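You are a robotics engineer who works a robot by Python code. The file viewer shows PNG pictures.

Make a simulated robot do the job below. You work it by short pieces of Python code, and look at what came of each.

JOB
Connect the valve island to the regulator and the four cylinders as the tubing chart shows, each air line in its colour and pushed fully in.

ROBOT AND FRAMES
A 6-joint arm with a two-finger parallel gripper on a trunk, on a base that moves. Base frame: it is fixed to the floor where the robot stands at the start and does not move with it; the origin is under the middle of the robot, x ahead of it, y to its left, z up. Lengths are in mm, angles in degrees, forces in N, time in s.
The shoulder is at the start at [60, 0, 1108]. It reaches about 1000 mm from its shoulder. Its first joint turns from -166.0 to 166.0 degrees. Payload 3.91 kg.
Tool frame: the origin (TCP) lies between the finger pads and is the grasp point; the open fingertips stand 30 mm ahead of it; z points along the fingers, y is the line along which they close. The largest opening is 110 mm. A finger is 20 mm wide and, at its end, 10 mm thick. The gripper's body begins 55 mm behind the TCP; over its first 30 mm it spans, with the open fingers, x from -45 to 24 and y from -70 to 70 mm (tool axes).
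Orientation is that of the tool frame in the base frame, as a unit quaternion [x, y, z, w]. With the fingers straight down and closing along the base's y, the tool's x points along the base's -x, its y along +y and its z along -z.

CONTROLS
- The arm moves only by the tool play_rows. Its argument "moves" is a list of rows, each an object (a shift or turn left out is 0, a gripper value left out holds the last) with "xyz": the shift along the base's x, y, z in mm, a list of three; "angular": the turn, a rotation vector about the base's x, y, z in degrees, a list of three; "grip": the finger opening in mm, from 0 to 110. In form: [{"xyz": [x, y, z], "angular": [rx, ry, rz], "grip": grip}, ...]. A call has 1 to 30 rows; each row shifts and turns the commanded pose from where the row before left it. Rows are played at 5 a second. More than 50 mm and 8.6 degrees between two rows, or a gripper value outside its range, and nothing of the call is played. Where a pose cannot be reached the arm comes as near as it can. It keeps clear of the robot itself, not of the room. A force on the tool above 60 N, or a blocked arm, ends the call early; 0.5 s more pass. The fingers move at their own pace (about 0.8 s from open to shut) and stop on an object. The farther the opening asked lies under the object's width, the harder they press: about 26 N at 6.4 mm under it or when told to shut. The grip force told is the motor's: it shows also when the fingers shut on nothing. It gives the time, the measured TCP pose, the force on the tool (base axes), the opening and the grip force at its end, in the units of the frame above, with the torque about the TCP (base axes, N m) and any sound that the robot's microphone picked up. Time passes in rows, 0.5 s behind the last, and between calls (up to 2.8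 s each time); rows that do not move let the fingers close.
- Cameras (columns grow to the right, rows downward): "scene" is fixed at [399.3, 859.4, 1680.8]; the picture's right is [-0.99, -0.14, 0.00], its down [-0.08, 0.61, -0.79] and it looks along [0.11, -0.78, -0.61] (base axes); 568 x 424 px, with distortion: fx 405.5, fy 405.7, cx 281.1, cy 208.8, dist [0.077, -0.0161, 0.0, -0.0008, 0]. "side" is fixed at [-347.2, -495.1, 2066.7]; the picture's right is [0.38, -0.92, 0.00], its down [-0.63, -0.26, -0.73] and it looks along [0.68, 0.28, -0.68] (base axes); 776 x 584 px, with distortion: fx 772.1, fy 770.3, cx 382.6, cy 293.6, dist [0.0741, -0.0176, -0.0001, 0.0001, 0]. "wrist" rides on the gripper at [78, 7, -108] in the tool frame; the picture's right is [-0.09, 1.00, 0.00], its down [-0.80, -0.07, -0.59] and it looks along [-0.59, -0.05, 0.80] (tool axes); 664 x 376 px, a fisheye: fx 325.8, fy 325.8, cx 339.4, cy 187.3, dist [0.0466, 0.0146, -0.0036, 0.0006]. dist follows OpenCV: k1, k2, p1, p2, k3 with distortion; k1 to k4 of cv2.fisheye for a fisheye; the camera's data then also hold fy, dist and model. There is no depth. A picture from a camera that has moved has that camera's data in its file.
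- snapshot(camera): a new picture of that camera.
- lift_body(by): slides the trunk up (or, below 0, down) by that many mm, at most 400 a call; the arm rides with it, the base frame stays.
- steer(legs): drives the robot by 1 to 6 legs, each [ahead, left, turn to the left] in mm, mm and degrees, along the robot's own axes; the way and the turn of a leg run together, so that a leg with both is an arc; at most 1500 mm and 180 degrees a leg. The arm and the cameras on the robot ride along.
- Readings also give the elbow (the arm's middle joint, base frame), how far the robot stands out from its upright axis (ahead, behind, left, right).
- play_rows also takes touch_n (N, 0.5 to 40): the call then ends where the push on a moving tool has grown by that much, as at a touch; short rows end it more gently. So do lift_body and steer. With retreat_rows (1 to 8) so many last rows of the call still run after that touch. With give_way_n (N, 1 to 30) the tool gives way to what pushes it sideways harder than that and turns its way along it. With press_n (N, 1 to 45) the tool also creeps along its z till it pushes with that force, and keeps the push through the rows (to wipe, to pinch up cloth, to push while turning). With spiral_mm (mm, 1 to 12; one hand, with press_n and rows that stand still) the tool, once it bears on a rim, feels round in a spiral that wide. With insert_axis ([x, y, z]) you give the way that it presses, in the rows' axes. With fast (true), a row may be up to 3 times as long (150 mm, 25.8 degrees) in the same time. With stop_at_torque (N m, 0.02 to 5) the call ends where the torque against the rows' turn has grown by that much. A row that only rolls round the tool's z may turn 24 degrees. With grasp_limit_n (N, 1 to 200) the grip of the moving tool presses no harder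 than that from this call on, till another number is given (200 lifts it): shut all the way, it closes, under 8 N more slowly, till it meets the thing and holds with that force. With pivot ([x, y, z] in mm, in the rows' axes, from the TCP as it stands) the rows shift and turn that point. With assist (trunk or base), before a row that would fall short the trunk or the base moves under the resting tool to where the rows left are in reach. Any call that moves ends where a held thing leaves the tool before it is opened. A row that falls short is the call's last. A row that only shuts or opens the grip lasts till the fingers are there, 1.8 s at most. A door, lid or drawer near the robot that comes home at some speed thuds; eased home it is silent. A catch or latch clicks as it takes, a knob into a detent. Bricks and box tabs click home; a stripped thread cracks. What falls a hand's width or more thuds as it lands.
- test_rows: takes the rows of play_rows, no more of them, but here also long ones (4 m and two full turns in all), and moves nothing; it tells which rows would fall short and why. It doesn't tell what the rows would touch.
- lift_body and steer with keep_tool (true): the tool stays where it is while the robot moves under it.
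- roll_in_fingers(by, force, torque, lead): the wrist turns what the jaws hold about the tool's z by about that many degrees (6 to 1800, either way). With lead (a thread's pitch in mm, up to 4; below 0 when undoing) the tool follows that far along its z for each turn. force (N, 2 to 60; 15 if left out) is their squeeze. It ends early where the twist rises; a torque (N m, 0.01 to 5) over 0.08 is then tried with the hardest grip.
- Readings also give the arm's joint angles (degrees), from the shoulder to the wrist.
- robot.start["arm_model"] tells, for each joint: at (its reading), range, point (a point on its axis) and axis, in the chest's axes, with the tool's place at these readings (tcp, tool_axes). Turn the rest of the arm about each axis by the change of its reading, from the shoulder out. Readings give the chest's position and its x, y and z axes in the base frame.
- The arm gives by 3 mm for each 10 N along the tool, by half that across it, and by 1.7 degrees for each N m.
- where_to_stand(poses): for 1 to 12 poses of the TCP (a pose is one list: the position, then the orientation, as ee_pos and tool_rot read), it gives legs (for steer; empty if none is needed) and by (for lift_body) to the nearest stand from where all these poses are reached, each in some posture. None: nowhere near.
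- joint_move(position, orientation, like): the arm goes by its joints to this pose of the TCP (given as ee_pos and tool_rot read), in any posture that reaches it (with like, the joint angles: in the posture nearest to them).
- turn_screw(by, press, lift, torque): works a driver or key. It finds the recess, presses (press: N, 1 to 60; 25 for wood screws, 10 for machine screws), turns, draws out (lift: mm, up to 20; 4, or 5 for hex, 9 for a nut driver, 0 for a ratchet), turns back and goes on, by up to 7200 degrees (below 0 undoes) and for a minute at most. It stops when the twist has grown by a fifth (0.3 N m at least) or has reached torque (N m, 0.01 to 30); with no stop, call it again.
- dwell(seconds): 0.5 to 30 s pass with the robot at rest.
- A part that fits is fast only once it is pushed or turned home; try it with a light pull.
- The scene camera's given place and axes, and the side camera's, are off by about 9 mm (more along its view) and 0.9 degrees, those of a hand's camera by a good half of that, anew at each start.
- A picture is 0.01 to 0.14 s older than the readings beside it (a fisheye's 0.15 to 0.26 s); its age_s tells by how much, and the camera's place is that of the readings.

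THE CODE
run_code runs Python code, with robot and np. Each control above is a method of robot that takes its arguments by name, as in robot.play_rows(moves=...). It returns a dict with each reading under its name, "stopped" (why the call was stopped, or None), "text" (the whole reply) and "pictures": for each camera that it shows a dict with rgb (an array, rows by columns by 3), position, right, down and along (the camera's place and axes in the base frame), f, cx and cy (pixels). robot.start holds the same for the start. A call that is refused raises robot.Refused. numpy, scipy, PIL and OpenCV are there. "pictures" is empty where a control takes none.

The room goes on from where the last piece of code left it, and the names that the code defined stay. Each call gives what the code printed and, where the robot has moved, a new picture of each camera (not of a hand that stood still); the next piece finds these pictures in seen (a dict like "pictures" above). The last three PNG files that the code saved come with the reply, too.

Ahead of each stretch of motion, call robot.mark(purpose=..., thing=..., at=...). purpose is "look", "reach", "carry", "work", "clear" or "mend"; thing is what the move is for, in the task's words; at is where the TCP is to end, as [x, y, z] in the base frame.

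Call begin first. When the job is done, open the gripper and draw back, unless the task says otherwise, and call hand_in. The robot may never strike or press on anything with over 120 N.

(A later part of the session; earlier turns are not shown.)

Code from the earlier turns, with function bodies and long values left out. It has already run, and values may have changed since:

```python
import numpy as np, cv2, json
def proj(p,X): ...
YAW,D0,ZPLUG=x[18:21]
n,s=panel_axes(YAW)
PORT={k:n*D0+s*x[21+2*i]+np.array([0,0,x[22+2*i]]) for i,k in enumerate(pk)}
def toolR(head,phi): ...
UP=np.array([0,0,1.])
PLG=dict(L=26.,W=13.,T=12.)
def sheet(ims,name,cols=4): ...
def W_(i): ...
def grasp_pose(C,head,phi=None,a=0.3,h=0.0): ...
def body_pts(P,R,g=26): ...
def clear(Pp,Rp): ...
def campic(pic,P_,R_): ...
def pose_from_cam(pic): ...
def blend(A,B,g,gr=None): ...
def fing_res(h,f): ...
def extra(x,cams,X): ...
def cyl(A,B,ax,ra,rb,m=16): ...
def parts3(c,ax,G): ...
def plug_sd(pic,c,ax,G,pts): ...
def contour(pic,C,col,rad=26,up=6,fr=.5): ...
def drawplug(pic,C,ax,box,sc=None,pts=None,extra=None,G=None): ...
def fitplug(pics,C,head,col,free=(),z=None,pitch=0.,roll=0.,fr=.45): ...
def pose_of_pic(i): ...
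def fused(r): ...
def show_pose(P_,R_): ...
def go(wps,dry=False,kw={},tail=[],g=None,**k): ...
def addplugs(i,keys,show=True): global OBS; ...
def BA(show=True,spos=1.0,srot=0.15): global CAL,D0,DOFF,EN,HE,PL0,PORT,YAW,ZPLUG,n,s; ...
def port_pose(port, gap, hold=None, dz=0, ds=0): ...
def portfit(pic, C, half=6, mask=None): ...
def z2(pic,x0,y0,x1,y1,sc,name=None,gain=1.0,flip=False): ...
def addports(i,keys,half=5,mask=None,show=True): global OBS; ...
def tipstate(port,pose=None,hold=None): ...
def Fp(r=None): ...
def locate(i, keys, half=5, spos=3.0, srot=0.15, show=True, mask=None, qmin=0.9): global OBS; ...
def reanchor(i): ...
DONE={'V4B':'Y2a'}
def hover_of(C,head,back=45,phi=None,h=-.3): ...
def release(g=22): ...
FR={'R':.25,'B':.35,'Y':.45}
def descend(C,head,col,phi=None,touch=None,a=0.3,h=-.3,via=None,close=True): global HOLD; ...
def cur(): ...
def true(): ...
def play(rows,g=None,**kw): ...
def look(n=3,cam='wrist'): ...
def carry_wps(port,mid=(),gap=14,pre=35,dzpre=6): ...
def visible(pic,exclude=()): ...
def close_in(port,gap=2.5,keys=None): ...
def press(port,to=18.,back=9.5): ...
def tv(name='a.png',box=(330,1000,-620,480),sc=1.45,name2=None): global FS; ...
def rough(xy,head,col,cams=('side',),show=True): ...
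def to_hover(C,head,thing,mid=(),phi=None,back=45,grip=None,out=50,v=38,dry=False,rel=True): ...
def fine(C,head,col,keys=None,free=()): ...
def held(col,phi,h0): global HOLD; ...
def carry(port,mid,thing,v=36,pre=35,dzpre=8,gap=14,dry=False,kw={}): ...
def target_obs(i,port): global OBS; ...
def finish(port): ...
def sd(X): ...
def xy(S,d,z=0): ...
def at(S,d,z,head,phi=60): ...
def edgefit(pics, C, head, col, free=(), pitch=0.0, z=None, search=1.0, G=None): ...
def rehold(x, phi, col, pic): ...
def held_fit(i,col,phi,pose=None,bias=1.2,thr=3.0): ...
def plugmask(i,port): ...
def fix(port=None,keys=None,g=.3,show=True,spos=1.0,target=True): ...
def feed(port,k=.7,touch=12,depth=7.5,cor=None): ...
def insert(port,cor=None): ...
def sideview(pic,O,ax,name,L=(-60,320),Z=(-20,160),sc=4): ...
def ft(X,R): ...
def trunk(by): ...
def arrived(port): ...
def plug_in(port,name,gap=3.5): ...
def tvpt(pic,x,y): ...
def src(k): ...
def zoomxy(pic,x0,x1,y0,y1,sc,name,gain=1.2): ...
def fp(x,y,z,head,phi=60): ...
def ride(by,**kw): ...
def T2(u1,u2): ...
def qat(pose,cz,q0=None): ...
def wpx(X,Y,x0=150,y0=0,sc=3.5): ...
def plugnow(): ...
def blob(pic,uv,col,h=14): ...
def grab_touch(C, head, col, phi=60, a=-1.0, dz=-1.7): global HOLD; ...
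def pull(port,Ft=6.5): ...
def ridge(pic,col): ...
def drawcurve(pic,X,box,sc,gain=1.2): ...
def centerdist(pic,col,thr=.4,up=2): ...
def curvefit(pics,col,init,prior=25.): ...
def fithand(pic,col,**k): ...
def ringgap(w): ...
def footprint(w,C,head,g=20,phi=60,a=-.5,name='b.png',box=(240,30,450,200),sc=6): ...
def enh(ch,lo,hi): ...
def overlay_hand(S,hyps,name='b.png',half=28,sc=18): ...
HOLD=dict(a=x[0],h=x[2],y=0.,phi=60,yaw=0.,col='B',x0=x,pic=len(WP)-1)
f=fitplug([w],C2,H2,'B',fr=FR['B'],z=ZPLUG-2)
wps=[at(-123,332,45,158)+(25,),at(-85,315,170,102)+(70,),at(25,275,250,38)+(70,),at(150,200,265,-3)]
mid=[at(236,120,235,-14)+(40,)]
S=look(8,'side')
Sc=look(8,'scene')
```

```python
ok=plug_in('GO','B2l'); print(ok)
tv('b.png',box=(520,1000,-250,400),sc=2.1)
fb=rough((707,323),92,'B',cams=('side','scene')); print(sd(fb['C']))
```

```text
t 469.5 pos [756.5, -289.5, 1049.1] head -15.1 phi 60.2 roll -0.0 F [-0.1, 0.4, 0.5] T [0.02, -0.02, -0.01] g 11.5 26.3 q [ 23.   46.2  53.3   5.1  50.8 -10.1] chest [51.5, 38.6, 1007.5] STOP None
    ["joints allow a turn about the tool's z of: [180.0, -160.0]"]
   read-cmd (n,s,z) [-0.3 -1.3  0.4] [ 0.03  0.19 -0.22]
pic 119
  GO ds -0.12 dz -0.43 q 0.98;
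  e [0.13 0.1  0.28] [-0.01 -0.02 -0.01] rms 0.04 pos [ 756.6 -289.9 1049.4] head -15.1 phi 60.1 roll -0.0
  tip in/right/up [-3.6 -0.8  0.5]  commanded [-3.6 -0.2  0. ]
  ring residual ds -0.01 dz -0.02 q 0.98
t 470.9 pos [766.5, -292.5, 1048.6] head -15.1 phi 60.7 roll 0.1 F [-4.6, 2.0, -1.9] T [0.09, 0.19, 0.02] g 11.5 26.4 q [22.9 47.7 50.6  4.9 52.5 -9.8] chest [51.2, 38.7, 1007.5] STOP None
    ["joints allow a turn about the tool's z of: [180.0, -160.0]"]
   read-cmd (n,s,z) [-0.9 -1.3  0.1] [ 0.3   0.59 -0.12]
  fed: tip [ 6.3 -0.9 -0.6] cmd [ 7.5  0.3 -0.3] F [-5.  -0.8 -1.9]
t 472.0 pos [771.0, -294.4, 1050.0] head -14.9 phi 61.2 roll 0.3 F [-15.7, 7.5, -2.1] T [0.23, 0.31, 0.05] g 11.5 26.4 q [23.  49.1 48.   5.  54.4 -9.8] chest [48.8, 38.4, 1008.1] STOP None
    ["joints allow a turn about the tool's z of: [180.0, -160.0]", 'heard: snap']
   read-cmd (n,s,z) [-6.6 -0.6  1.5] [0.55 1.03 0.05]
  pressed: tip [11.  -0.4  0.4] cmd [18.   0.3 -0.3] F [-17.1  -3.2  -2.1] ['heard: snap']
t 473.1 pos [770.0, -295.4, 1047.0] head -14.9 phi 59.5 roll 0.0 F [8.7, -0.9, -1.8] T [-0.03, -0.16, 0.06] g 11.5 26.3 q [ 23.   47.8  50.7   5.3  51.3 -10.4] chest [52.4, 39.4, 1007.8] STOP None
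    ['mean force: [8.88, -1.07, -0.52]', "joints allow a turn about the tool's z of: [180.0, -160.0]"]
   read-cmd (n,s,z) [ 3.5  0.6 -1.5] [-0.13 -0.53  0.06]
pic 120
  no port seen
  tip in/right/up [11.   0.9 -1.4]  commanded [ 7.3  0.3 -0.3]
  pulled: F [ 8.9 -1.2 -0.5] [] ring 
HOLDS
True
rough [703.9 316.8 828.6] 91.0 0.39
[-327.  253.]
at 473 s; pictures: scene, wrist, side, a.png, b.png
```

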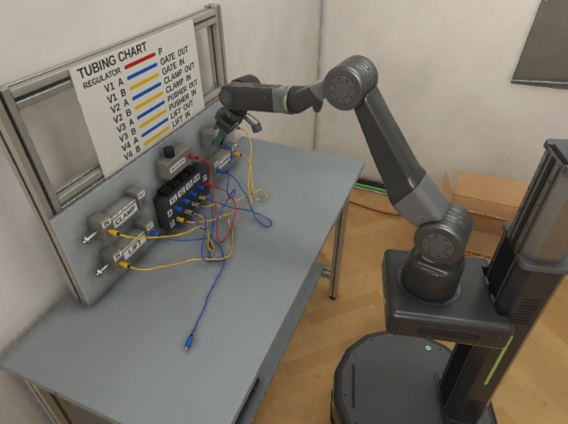

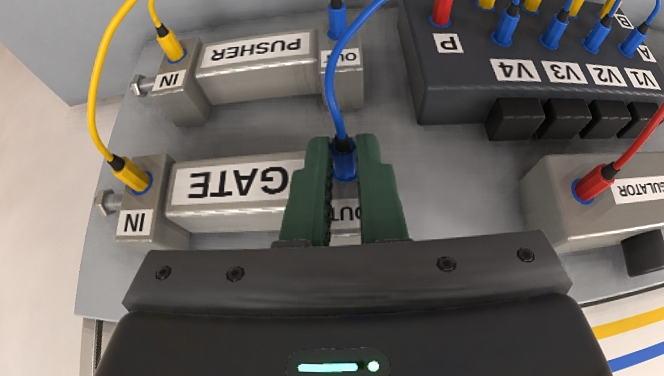

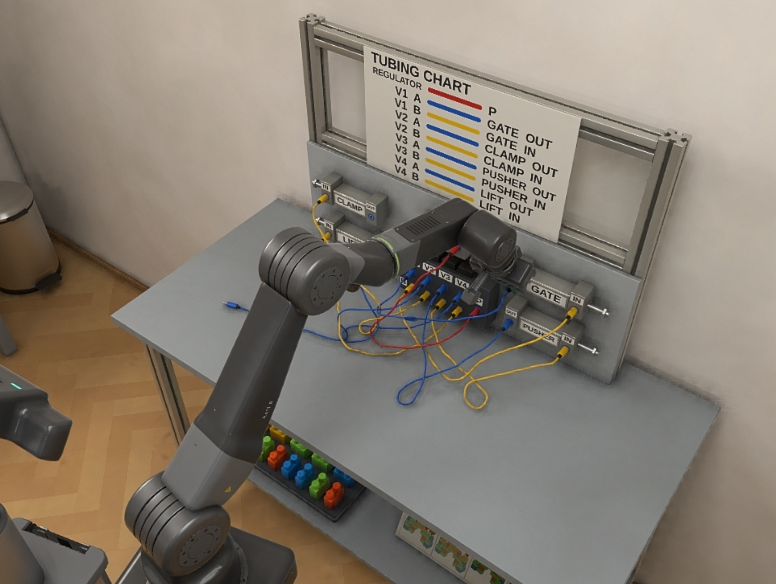

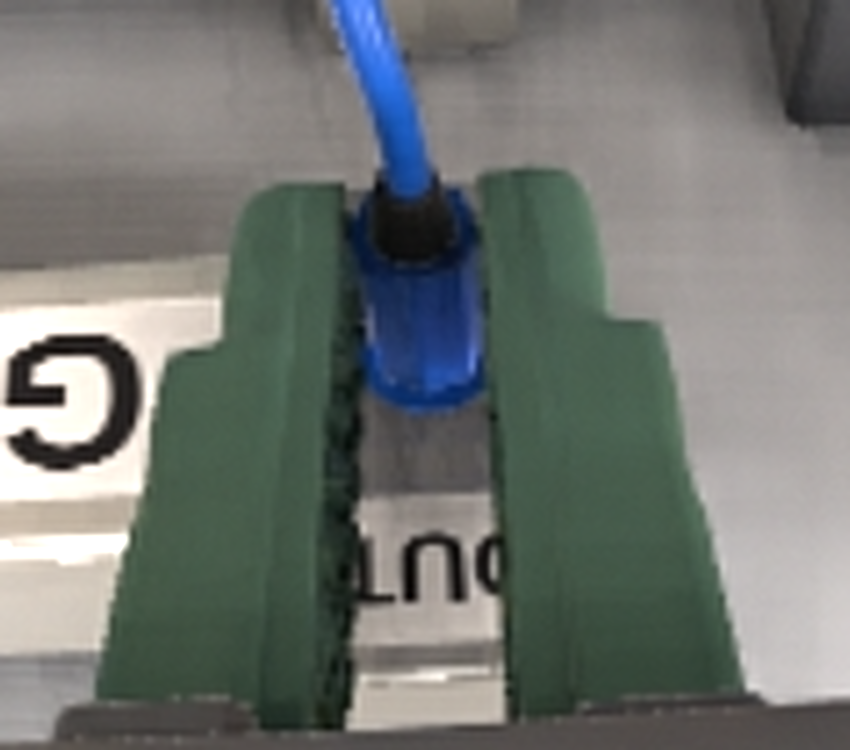

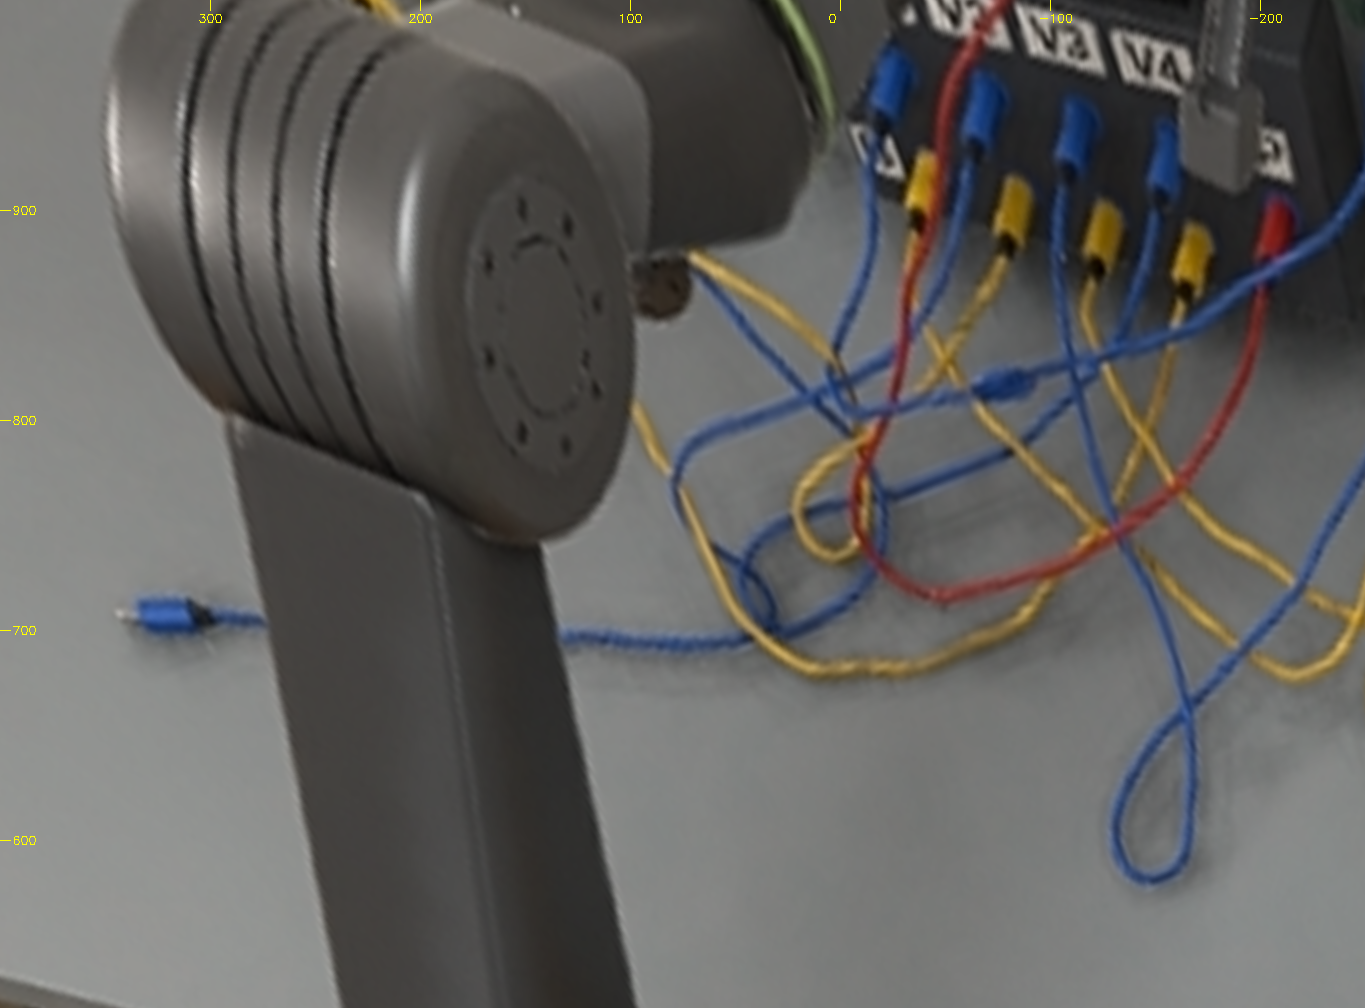

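```python
Cb=np.r_[fb['C'][:2],ZPLUG-2]; Hb=fb['head']
mid=[at(200,150,275,-5)+(50,),at(-20,245,230,40)+(80,),at(-235,255,130,82)+(50,)]
to_hover(Cb,Hb,'x',mid=mid,dry=True)
w=to_hover(Cb,Hb,'blue air line of V2 A, other end',mid=mid,v=40)
f=fitplug([w],Cb,Hb,'B',fr=FR['B'],z=ZPLUG-2); print(f['C'].round(1),round(f['head'],1),f['rms'])
sheet(f['ims']+[z2(w,220,40,470,250,3,None,1.2)],'a.png')
tv('b.png',box=(520,1000,-250,400),sc=2.1)
```

```text
22 rows; q min [-18.  21.  51.   5.  52. -89.   0.] max [ 23.  54.  83.  34.  62. -10.   0.] end [-18.  54.  61.  34.  60. -89.   0.] dq [3. 5. 5. 3. 2. 6. 0.] clear of face plane 11, lowest 37.7 over table
21 rows; q min [-18.  21.  51.   5.  52. -89.   0.] max [ 23.  54.  83.  34.  62. -10.   0.] end [-18.  54.  61.  34.  60. -89.   0.] dq [3. 5. 6. 3. 2. 6. 0.] clear of face plane 11, lowest 37.7 over table
released 21.9 [-0.3 -0.4 -0.1]
t 480.8 pos [705.1, 280.3, 893.8] head -268.9 phi 60.1 roll 0.1 F [0.7, -0.7, -0.5] T [-0.02, 0.0, -0.02] g 21.9 0.0 q [-18.   54.1  60.7  33.3  60.2 -88.6] chest [50.9, 40.3, 1009.2] STOP None
    ["joints allow a turn about the tool's z of: [260.0, -80.0]"]
   read-cmd (n,s,z) [ 0.4 -0.9  2.5] [-0.1   0.12  0.16]
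pic 121
[703.7 315.7 826.6] 90.5 0.3019571144230306
at 481 s; pictures: scene, wrist, side, a.png, b.png
```

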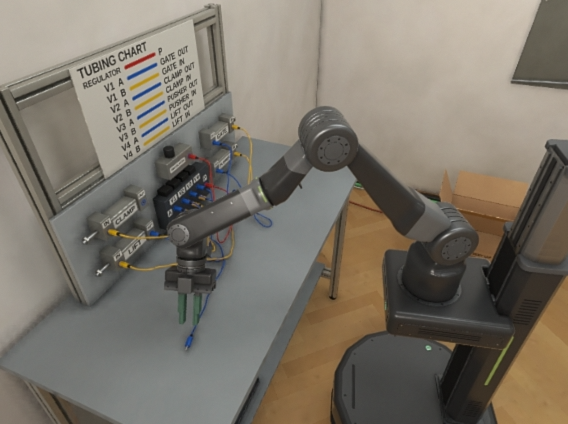

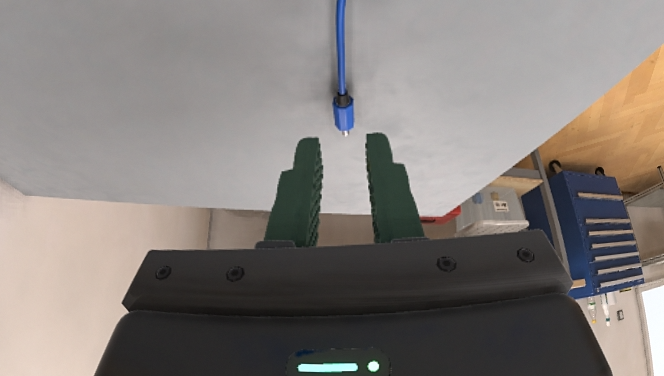

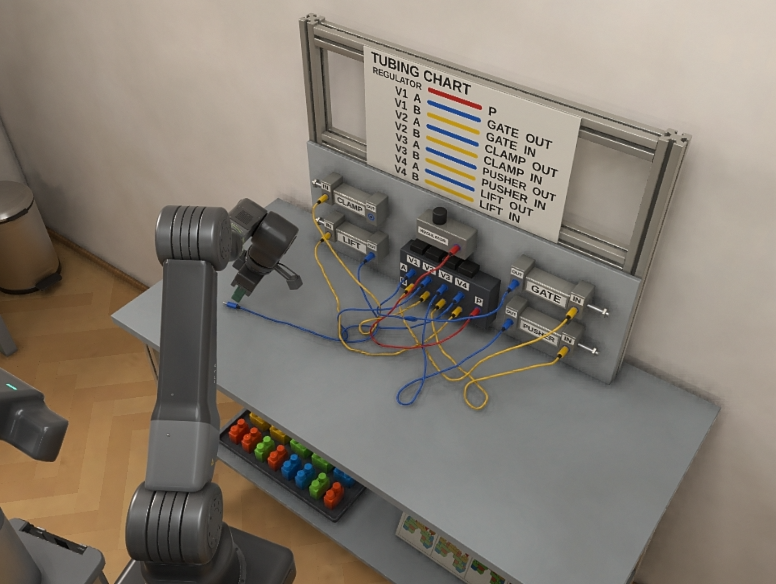

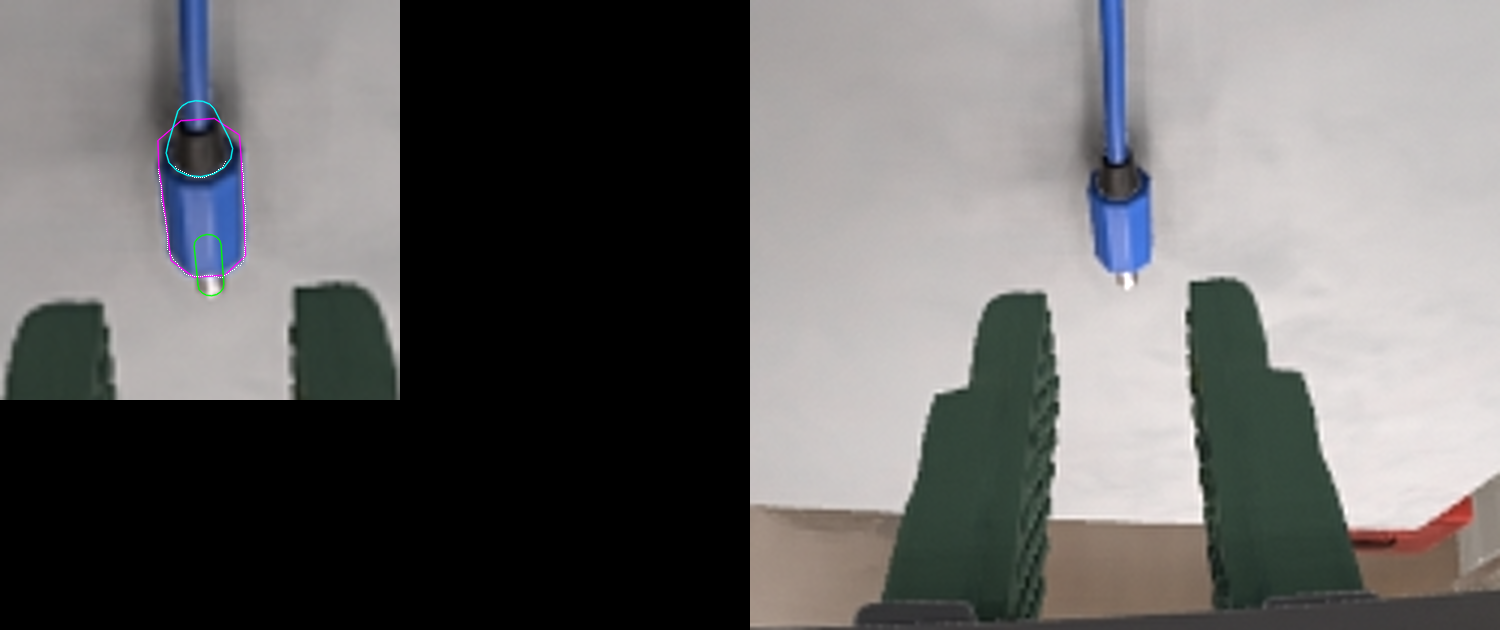

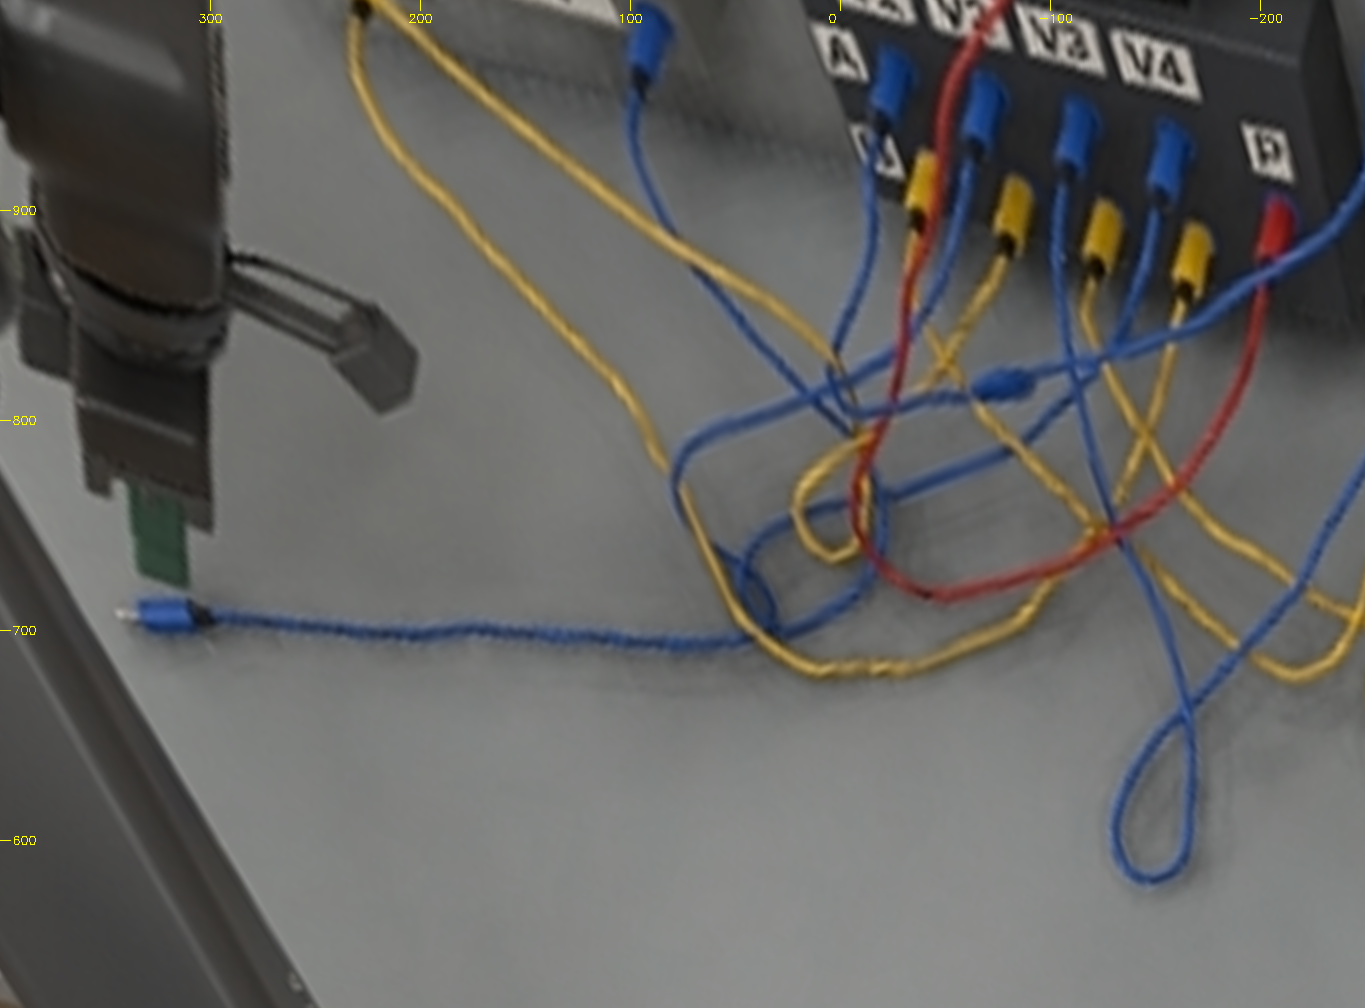

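```python
r=grab_touch(f['C'],f['head'],'B',a=-0.8); print(HOLD)
S=look(10,'side'); overlay_hand(S,[(HOLD['a'],HOLD['h']),(HOLD['a']+3.7,HOLD['h']-2)])
```

```text
t 482.1 pos [702.8, 300.0, 852.3] head -269.6 phi 60.3 roll -0.0 F [0.8, 0.5, -0.2] T [0.0, -0.01, -0.02] g 21.9 0.1 q [-19.8  57.7  60.9  34.6  55.9 -89.1] chest [50.9, 40.5, 1009.2] STOP None
    ["joints allow a turn about the tool's z of: [260.0, -80.0]"]
   read-cmd (n,s,z) [-1.   0.2 -1.3] [-0.26 -0.03 -0.11]
t 483.6 pos [704.3, 298.5, 849.5] head -269.4 phi 60.3 roll -0.1 F [-0.5, -0.9, 0.2] T [0.0, -0.01, 0.02] g 21.9 0.1 q [-19.7  57.8  60.9  34.6  55.9 -89.3] chest [50.9, 40.5, 1009.2] STOP stopped in row 5: the force on the tool changed by as much as was asked; the commanded pose now lies on the row's line, as far along as the tool got
    ["joints allow a turn about the tool's z of: [260.0, -80.0]", "stopped in row 5: the force on the tool changed by as much as was asked; the commanded pose now lies on the row's line, as far along as the tool got"]
   read-cmd (n,s,z) [0.8 1.2 0. ] [-0.26 -0.07  0.05]
touch at -5.2 [-0.3  1.   0.2] True
t 484.3 pos [704.1, 298.6, 849.5] head -269.5 phi 60.2 roll 0.1 F [0.0, 0.6, 0.3] T [0.04, -0.05, 0.01] g 11.5 26.0 q [-19.7  57.8  60.8  34.5  55.9 -89.2] chest [50.9, 40.5, 1009.2] STOP None
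    ['mean force: [0.04, 0.31, -0.17]', "joints allow a turn about the tool's z of: [260.0, -80.0]"]
   read-cmd (n,s,z) [0.4 0.9 0. ] [-0.19  0.12  0.  ]
pic 122
in hand: a 4.54 y -0.26 h 1.08 yaw -0.0 pitch 0.7  rms 0.48 n 149
{'a': np.float64(4.539367087970477), 'h': np.float64(1.0758272695208593), 'y': 0.0, 'phi': 60, 'yaw': 0.0, 'col': 'B', 'x0': array([ 4.53936709, -0.26014952,  1.07582727, -0.03271443,  0.68020211]), 'pic': 122}
at 484 s; pictures: scene, wrist, side, a.png, b.png
```

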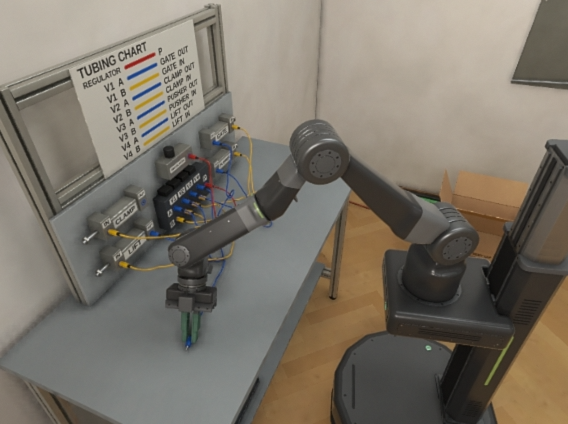

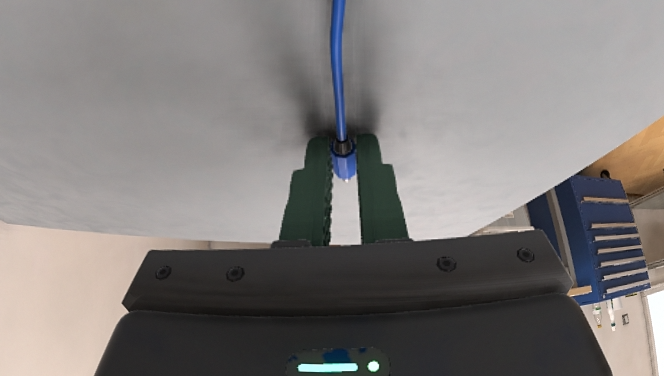

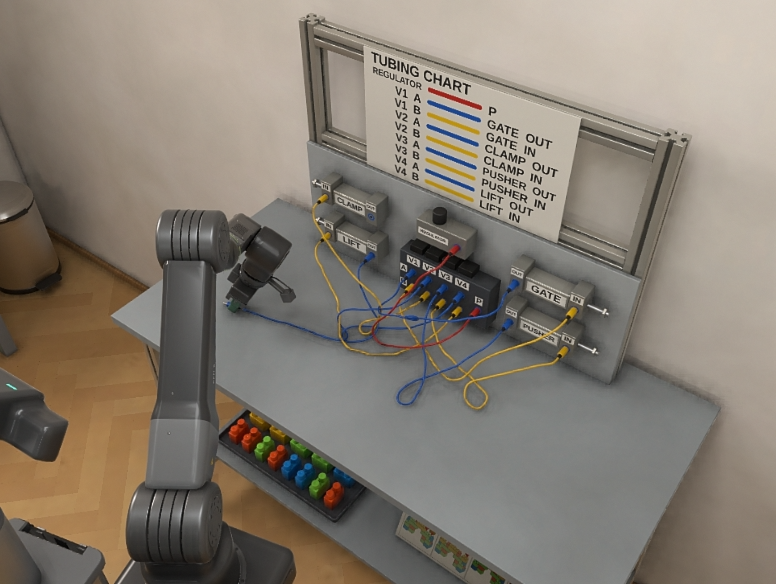

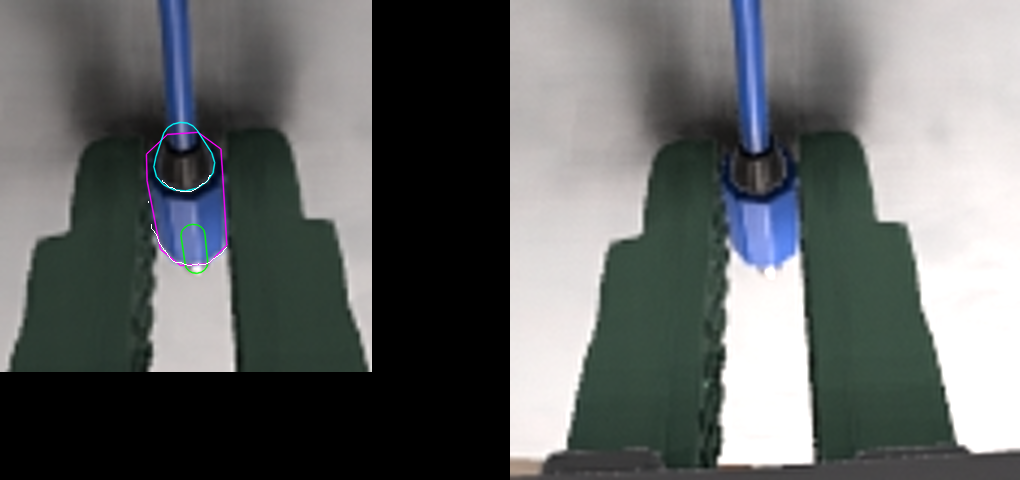

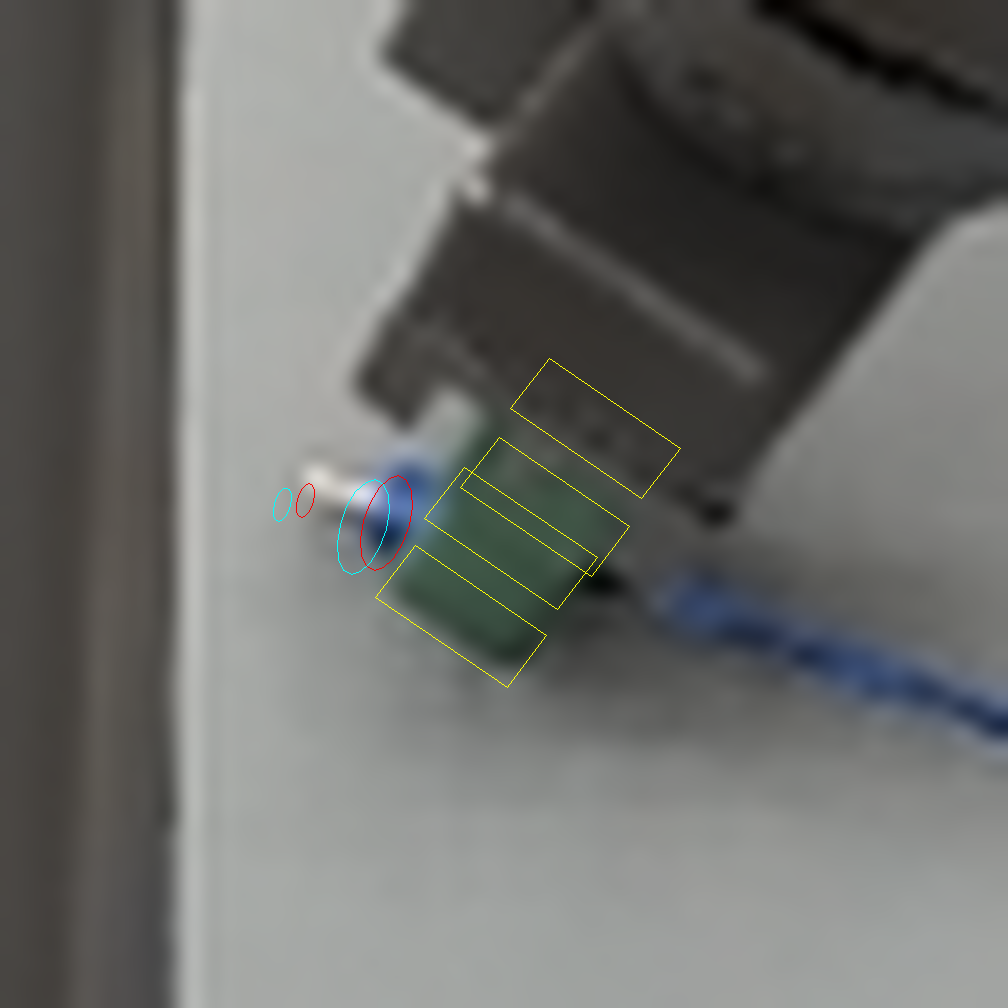

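```python
HOLD.update(a=4.3,h=1.1)
mid=[fp(706,305,35,88)+(25,),fp(728,215,160,48)+(60,),at(-128,135,218,-8)+(40,)]
carry('CO',mid,'blue air line of V2 A',dry=True,pre=22,dzpre=10)
w=carry('CO',mid,'blue air line of V2 A',pre=22,dzpre=10,v=28)
S=look(8,'side'); z2(S,290,200,510,380,6,'b.png',1.3)
Sc=look(8,'scene'); z2(Sc,100,150,270,320,7,'c.png',1.3)
```

```text
18 rows; q min [-20.  35.  55. -16.  41. -89.   0.] max [-10.  58.  74.  35.  57.  33.   0.] end [-10.  47.  55. -16.  51.  32.   0.] dq [ 1.  4.  6.  5.  3. 10.  0.] clear of face plane 34, lowest -4.2 over table
19 rows; q min [-20.  35.  55. -16.  41. -89.   0.] max [-10.  58.  74.  35.  57.  33.   0.] end [-10.  47.  55. -16.  51.  32.   0.] dq [ 1.  3.  5.  6.  2. 11.  0.] clear of face plane 34, lowest -4.2 over table
t 488.7 pos [838.3, 60.6, 1050.2] head -14.8 phi 59.7 roll -0.2 F [0.4, -0.2, -0.9] T [-0.02, -0.06, 0.01] g 11.5 25.8 q [-10.1  47.1  55.4 -16.1  50.7  32.2] chest [50.9, 40.0, 1009.2] STOP None
    ["joints allow a turn about the tool's z of: [140.0, -200.0]"]
   read-cmd (n,s,z) [0.4 1.  1.5] [-0.23 -0.26  0.08]
pic 123
in hand: a 4.60 y -0.06 h 1.15 yaw -0.1 pitch 2.1  rms 0.90 n 124
  CO ds -0.11 dz -0.97 q 0.97;
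  e [0.26 0.09 0.62] [-0.02 -0.05 -0.01] rms 0.09 pos [ 838.5   60.6 1050.6] head -14.8 phi 59.7 roll -0.1
  tip in/right/up [-13.3   0.9   2.2]  commanded [-13.7   0.4   0.9]
  ring residual ds -0.01 dz -0.04 q 0.98
at 489 s; pictures: scene, wrist, side, a.png, b.png, c.png
```

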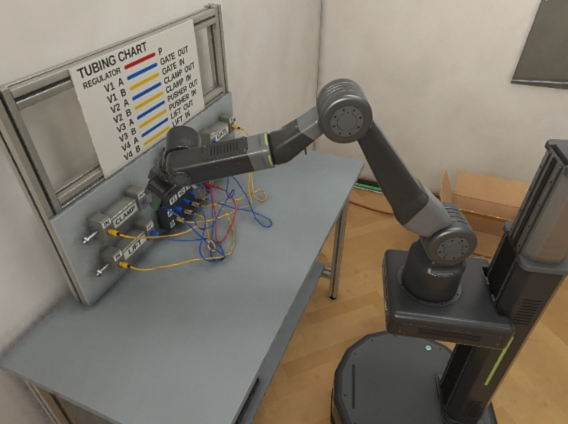

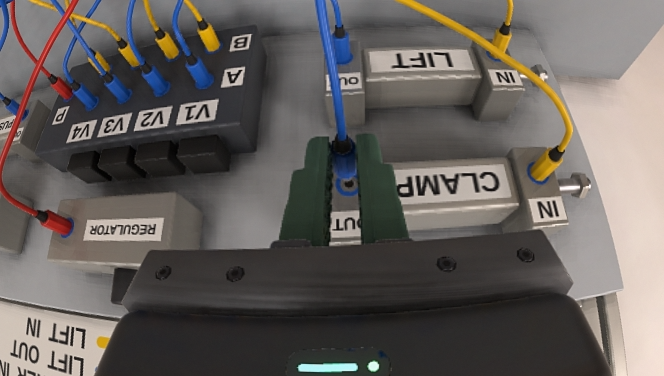

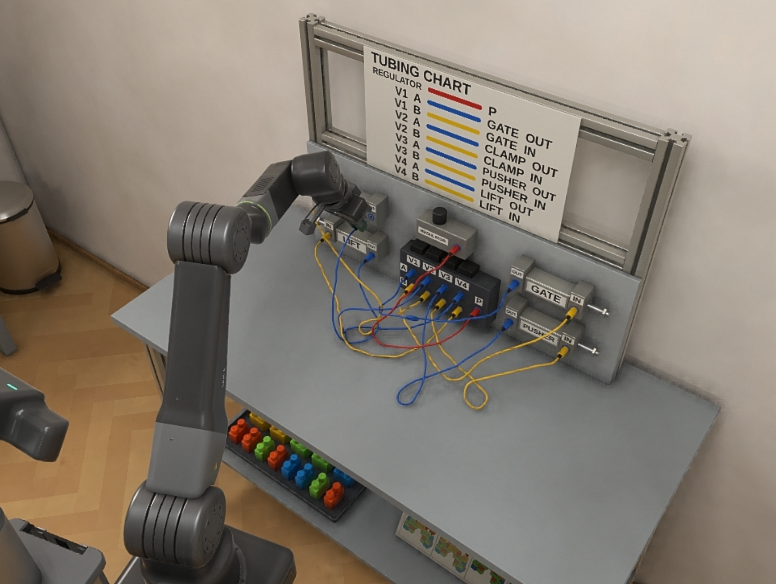

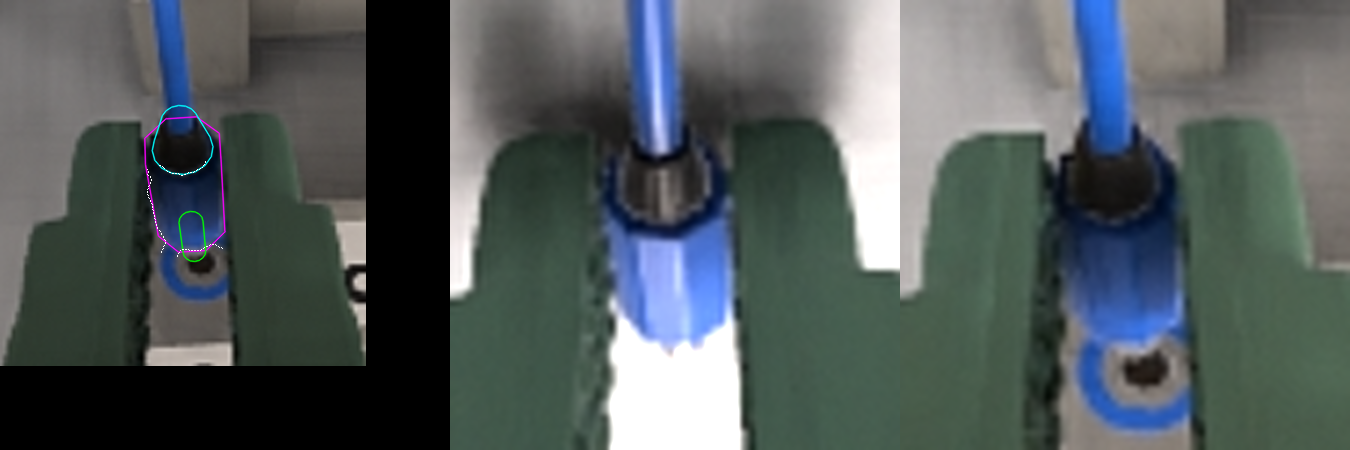

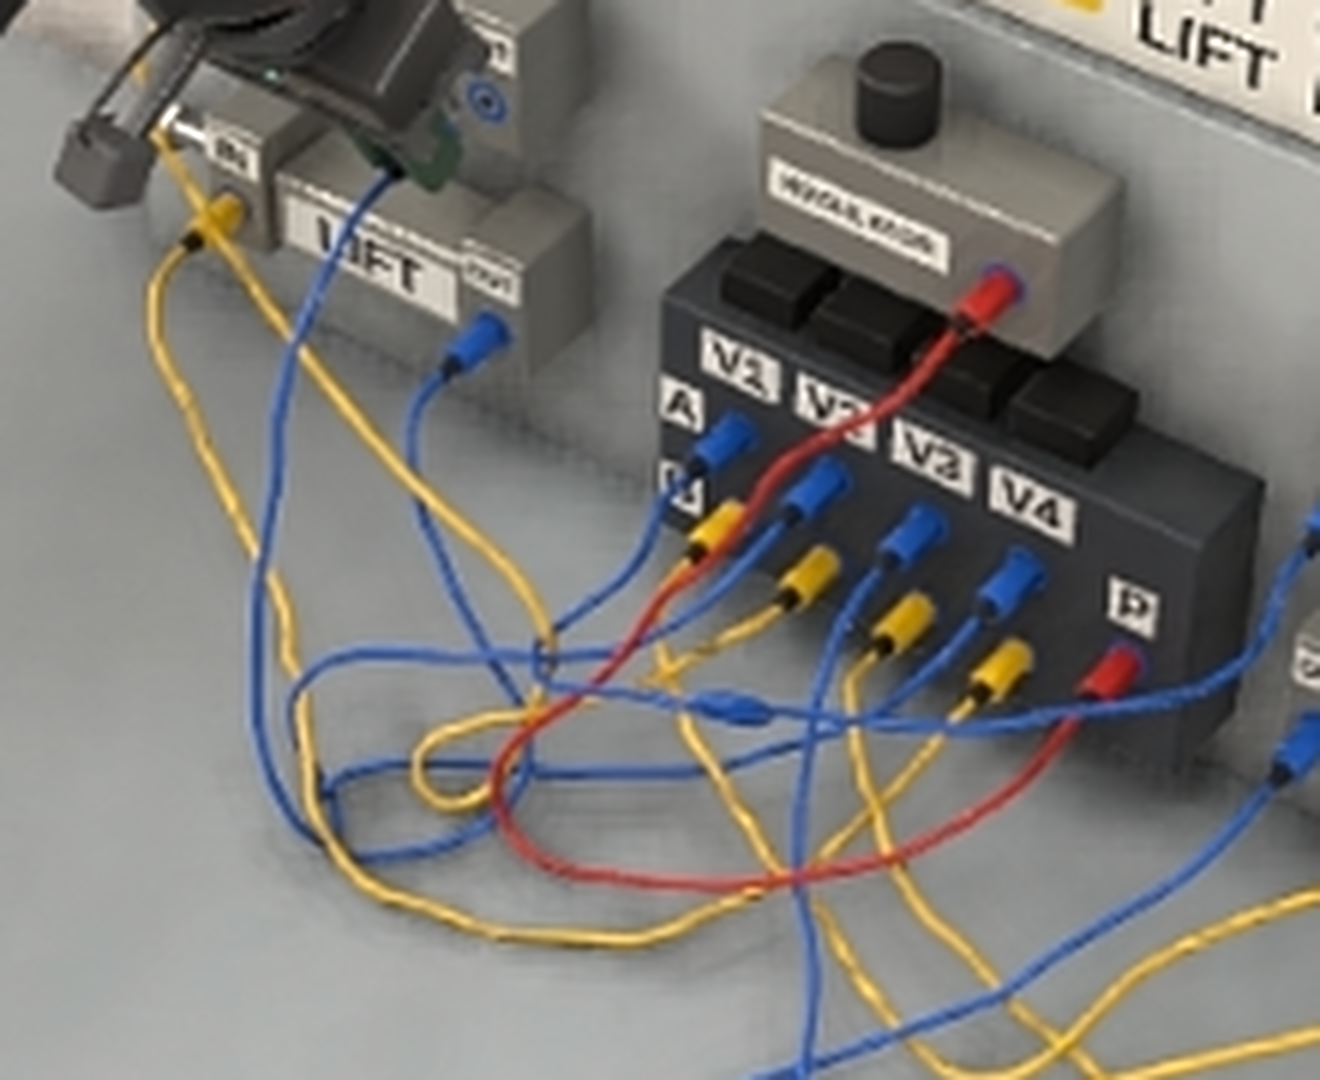

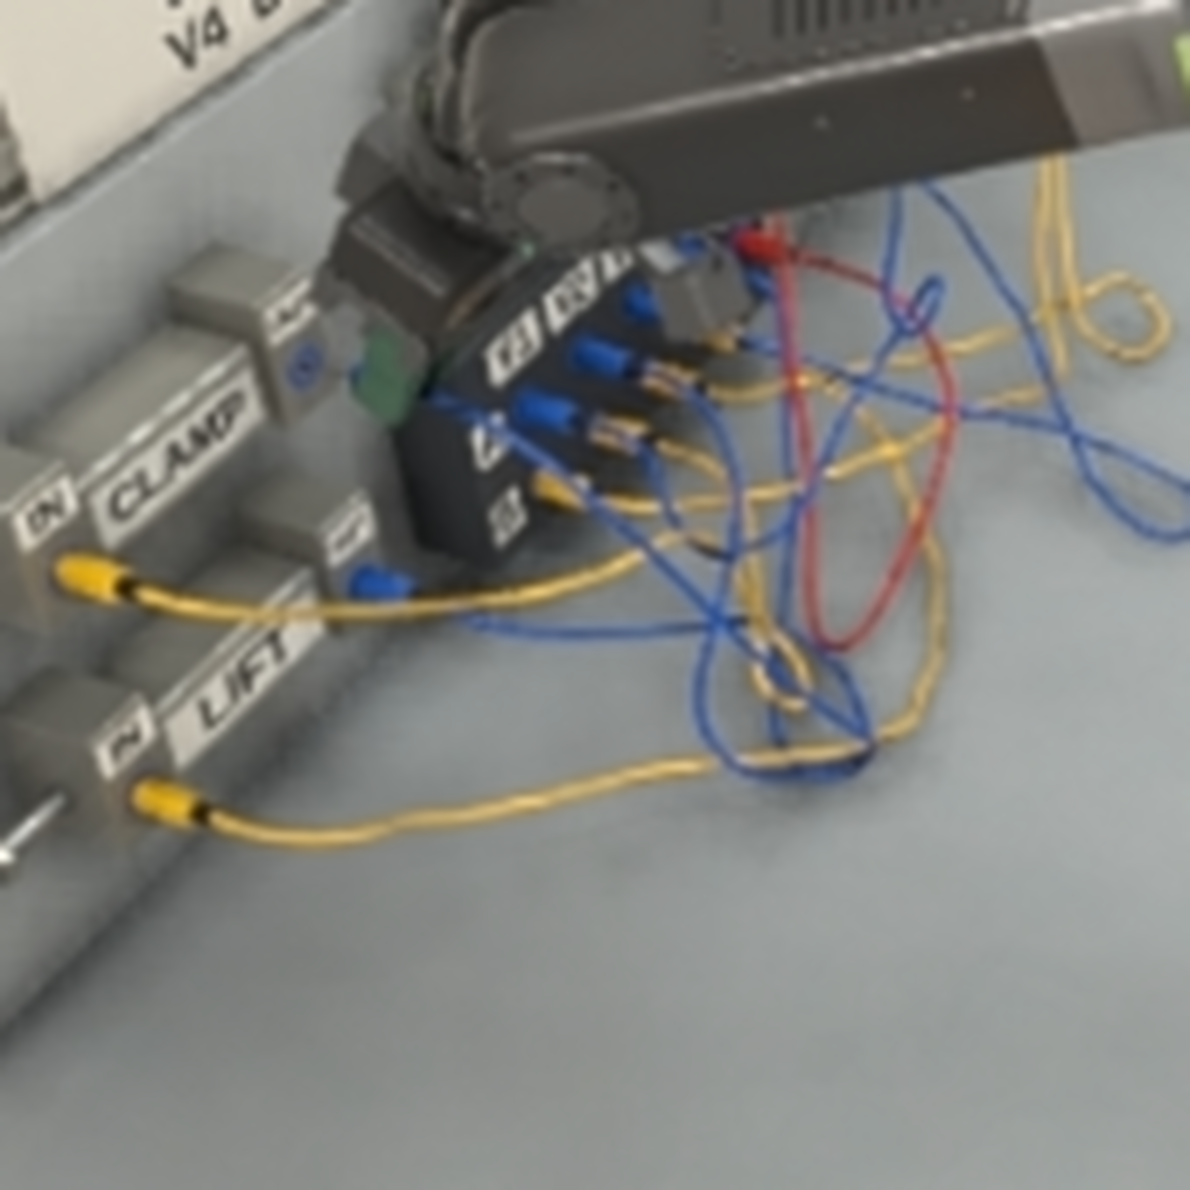

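```python
ok=plug_in('CO','B1b'); print(ok, len(DONE), DONE)
```

```text
t 490.1 pos [848.4, 60.9, 1049.4] head -14.8 phi 59.7 roll -0.0 F [0.2, 0.2, 0.5] T [0.0, -0.03, -0.02] g 11.5 25.8 q [ -9.7  48.4  53.  -15.7  51.6  31.4] chest [50.9, 40.0, 1009.2] STOP None
    ["joints allow a turn about the tool's z of: [140.0, -200.0]"]
   read-cmd (n,s,z) [-0.4 -1.9  0.7] [-0.12 -0.27  0.11]
pic 124
  CO ds -1.57 dz -0.69 q 0.97;
  e [0.18 1.26 0.46] [-0.04 -0.03 -0.07] rms 0.16 pos [ 848.2   59.1 1049.8] head -14.9 phi 59.7 roll -0.1
  tip in/right/up [-3.5 -0.1  1.3]  commanded [-3.6 -0.4  0.2]
  ring residual ds -0.04 dz -0.03 q 0.97
t 491.7 pos [852.0, 56.5, 1047.4] head -14.7 phi 60.3 roll -0.0 F [-2.1, 0.8, -1.0] T [0.04, 0.08, 0.0] g 11.5 25.9 q [ -9.4  49.3  51.2 -14.9  52.8  30.6] chest [51.1, 40.0, 1009.2] STOP stopped in row 5: the force on the tool changed by as much as was asked; the commanded pose now lies on the row's line, as far along as the tool got
    ["joints allow a turn about the tool's z of: [140.0, -200.0]", "stopped in row 5: the force on the tool changed by as much as was asked; the commanded pose now lies on the row's line, as far along as the tool got"]
   read-cmd (n,s,z) [-0.   1.7 -0.5] [0.09 0.38 0.13]
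  fed: tip [ 0.5  1.3 -1.5] cmd [ 0.7 -0.3 -0.7] F [-2.2 -0.2 -1. ]
pic 125
  no port seen
  tip in/right/up [ 0.5  1.3 -1.5]  commanded [ 0.7 -0.3 -0.7]
MISSED
False 17 {'V4B': 'Y2a', 'V4A': 'B3a', 'LO': 'B3b', 'PI': 'Y3a', 'V3B': 'Y3b', 'GI': 'Y4b', 'LI': 'Y2b', 'V1B': 'Y4a', 'P': 'Rb', 'V3A': 'B4n', 'CI': 'Y1r', 'V1A': 'B2r', 'V2B': 'Y1l', 'V2A': 'B1a', 'REG': 'Ra', 'PO': 'B4f', 'GO': 'B2l'}
at 492 s; pictures: scene, wrist, side, a.png
```

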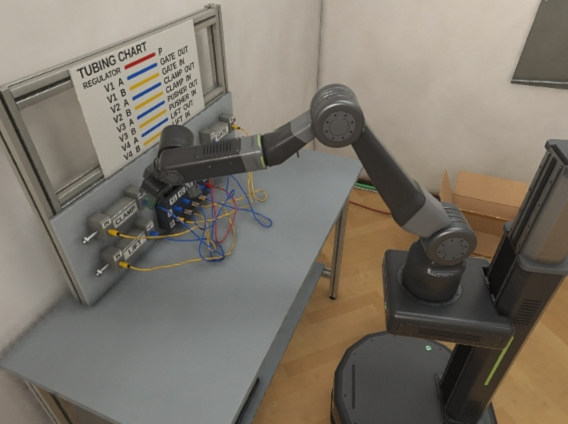

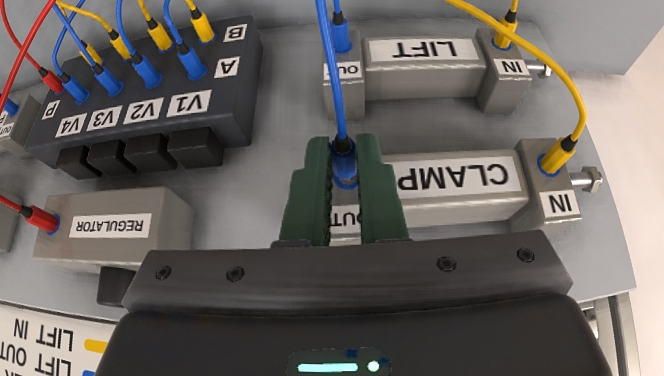

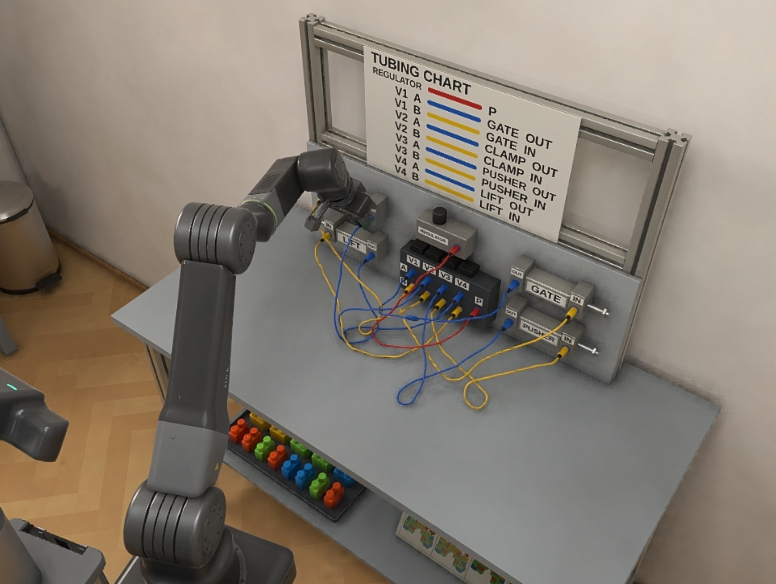

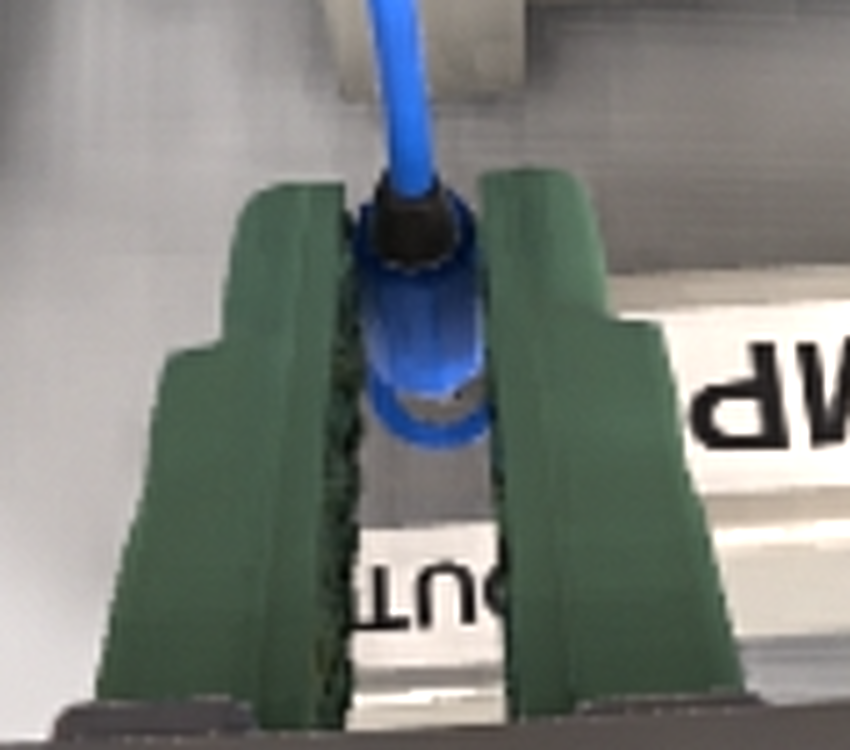

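```python
w=look(10)
box=(322,160,372,210); sc=14
im=z2(w,*box,sc,None,1.4).copy(); im2=im.copy()
P_,R_=true(); Rn=toolR(0,60); t=np.linspace(0,2*np.pi,33); pr=lambda X:((proj(w,X)-box[:2]+.5)*sc).astype(np.int32)
for l,rad in((PLG['L']/2,6.2),(PLG['L']/2+PLG['T'],2.2)):
    X=np.c_[np.full(33,HOLD['a']+l),rad*np.cos(t),HOLD['h']+rad*np.sin(t)]
    cv2.polylines(im2,[pr(P_+((X+30*Rn[:,2])@Rn)@R_.T)],True,(255,0,0),1)
for rad in (2.6,5.3,8.2):
    cv2.polylines(im2,[pr(PORT['CO']+rad*(np.outer(np.cos(t),s)+np.outer(np.sin(t),UP)))],True,(0,255,0),1)
sheet([im,im2],'a.png')
```

```text
pic 126
at 492 s; pictures: a.png
```

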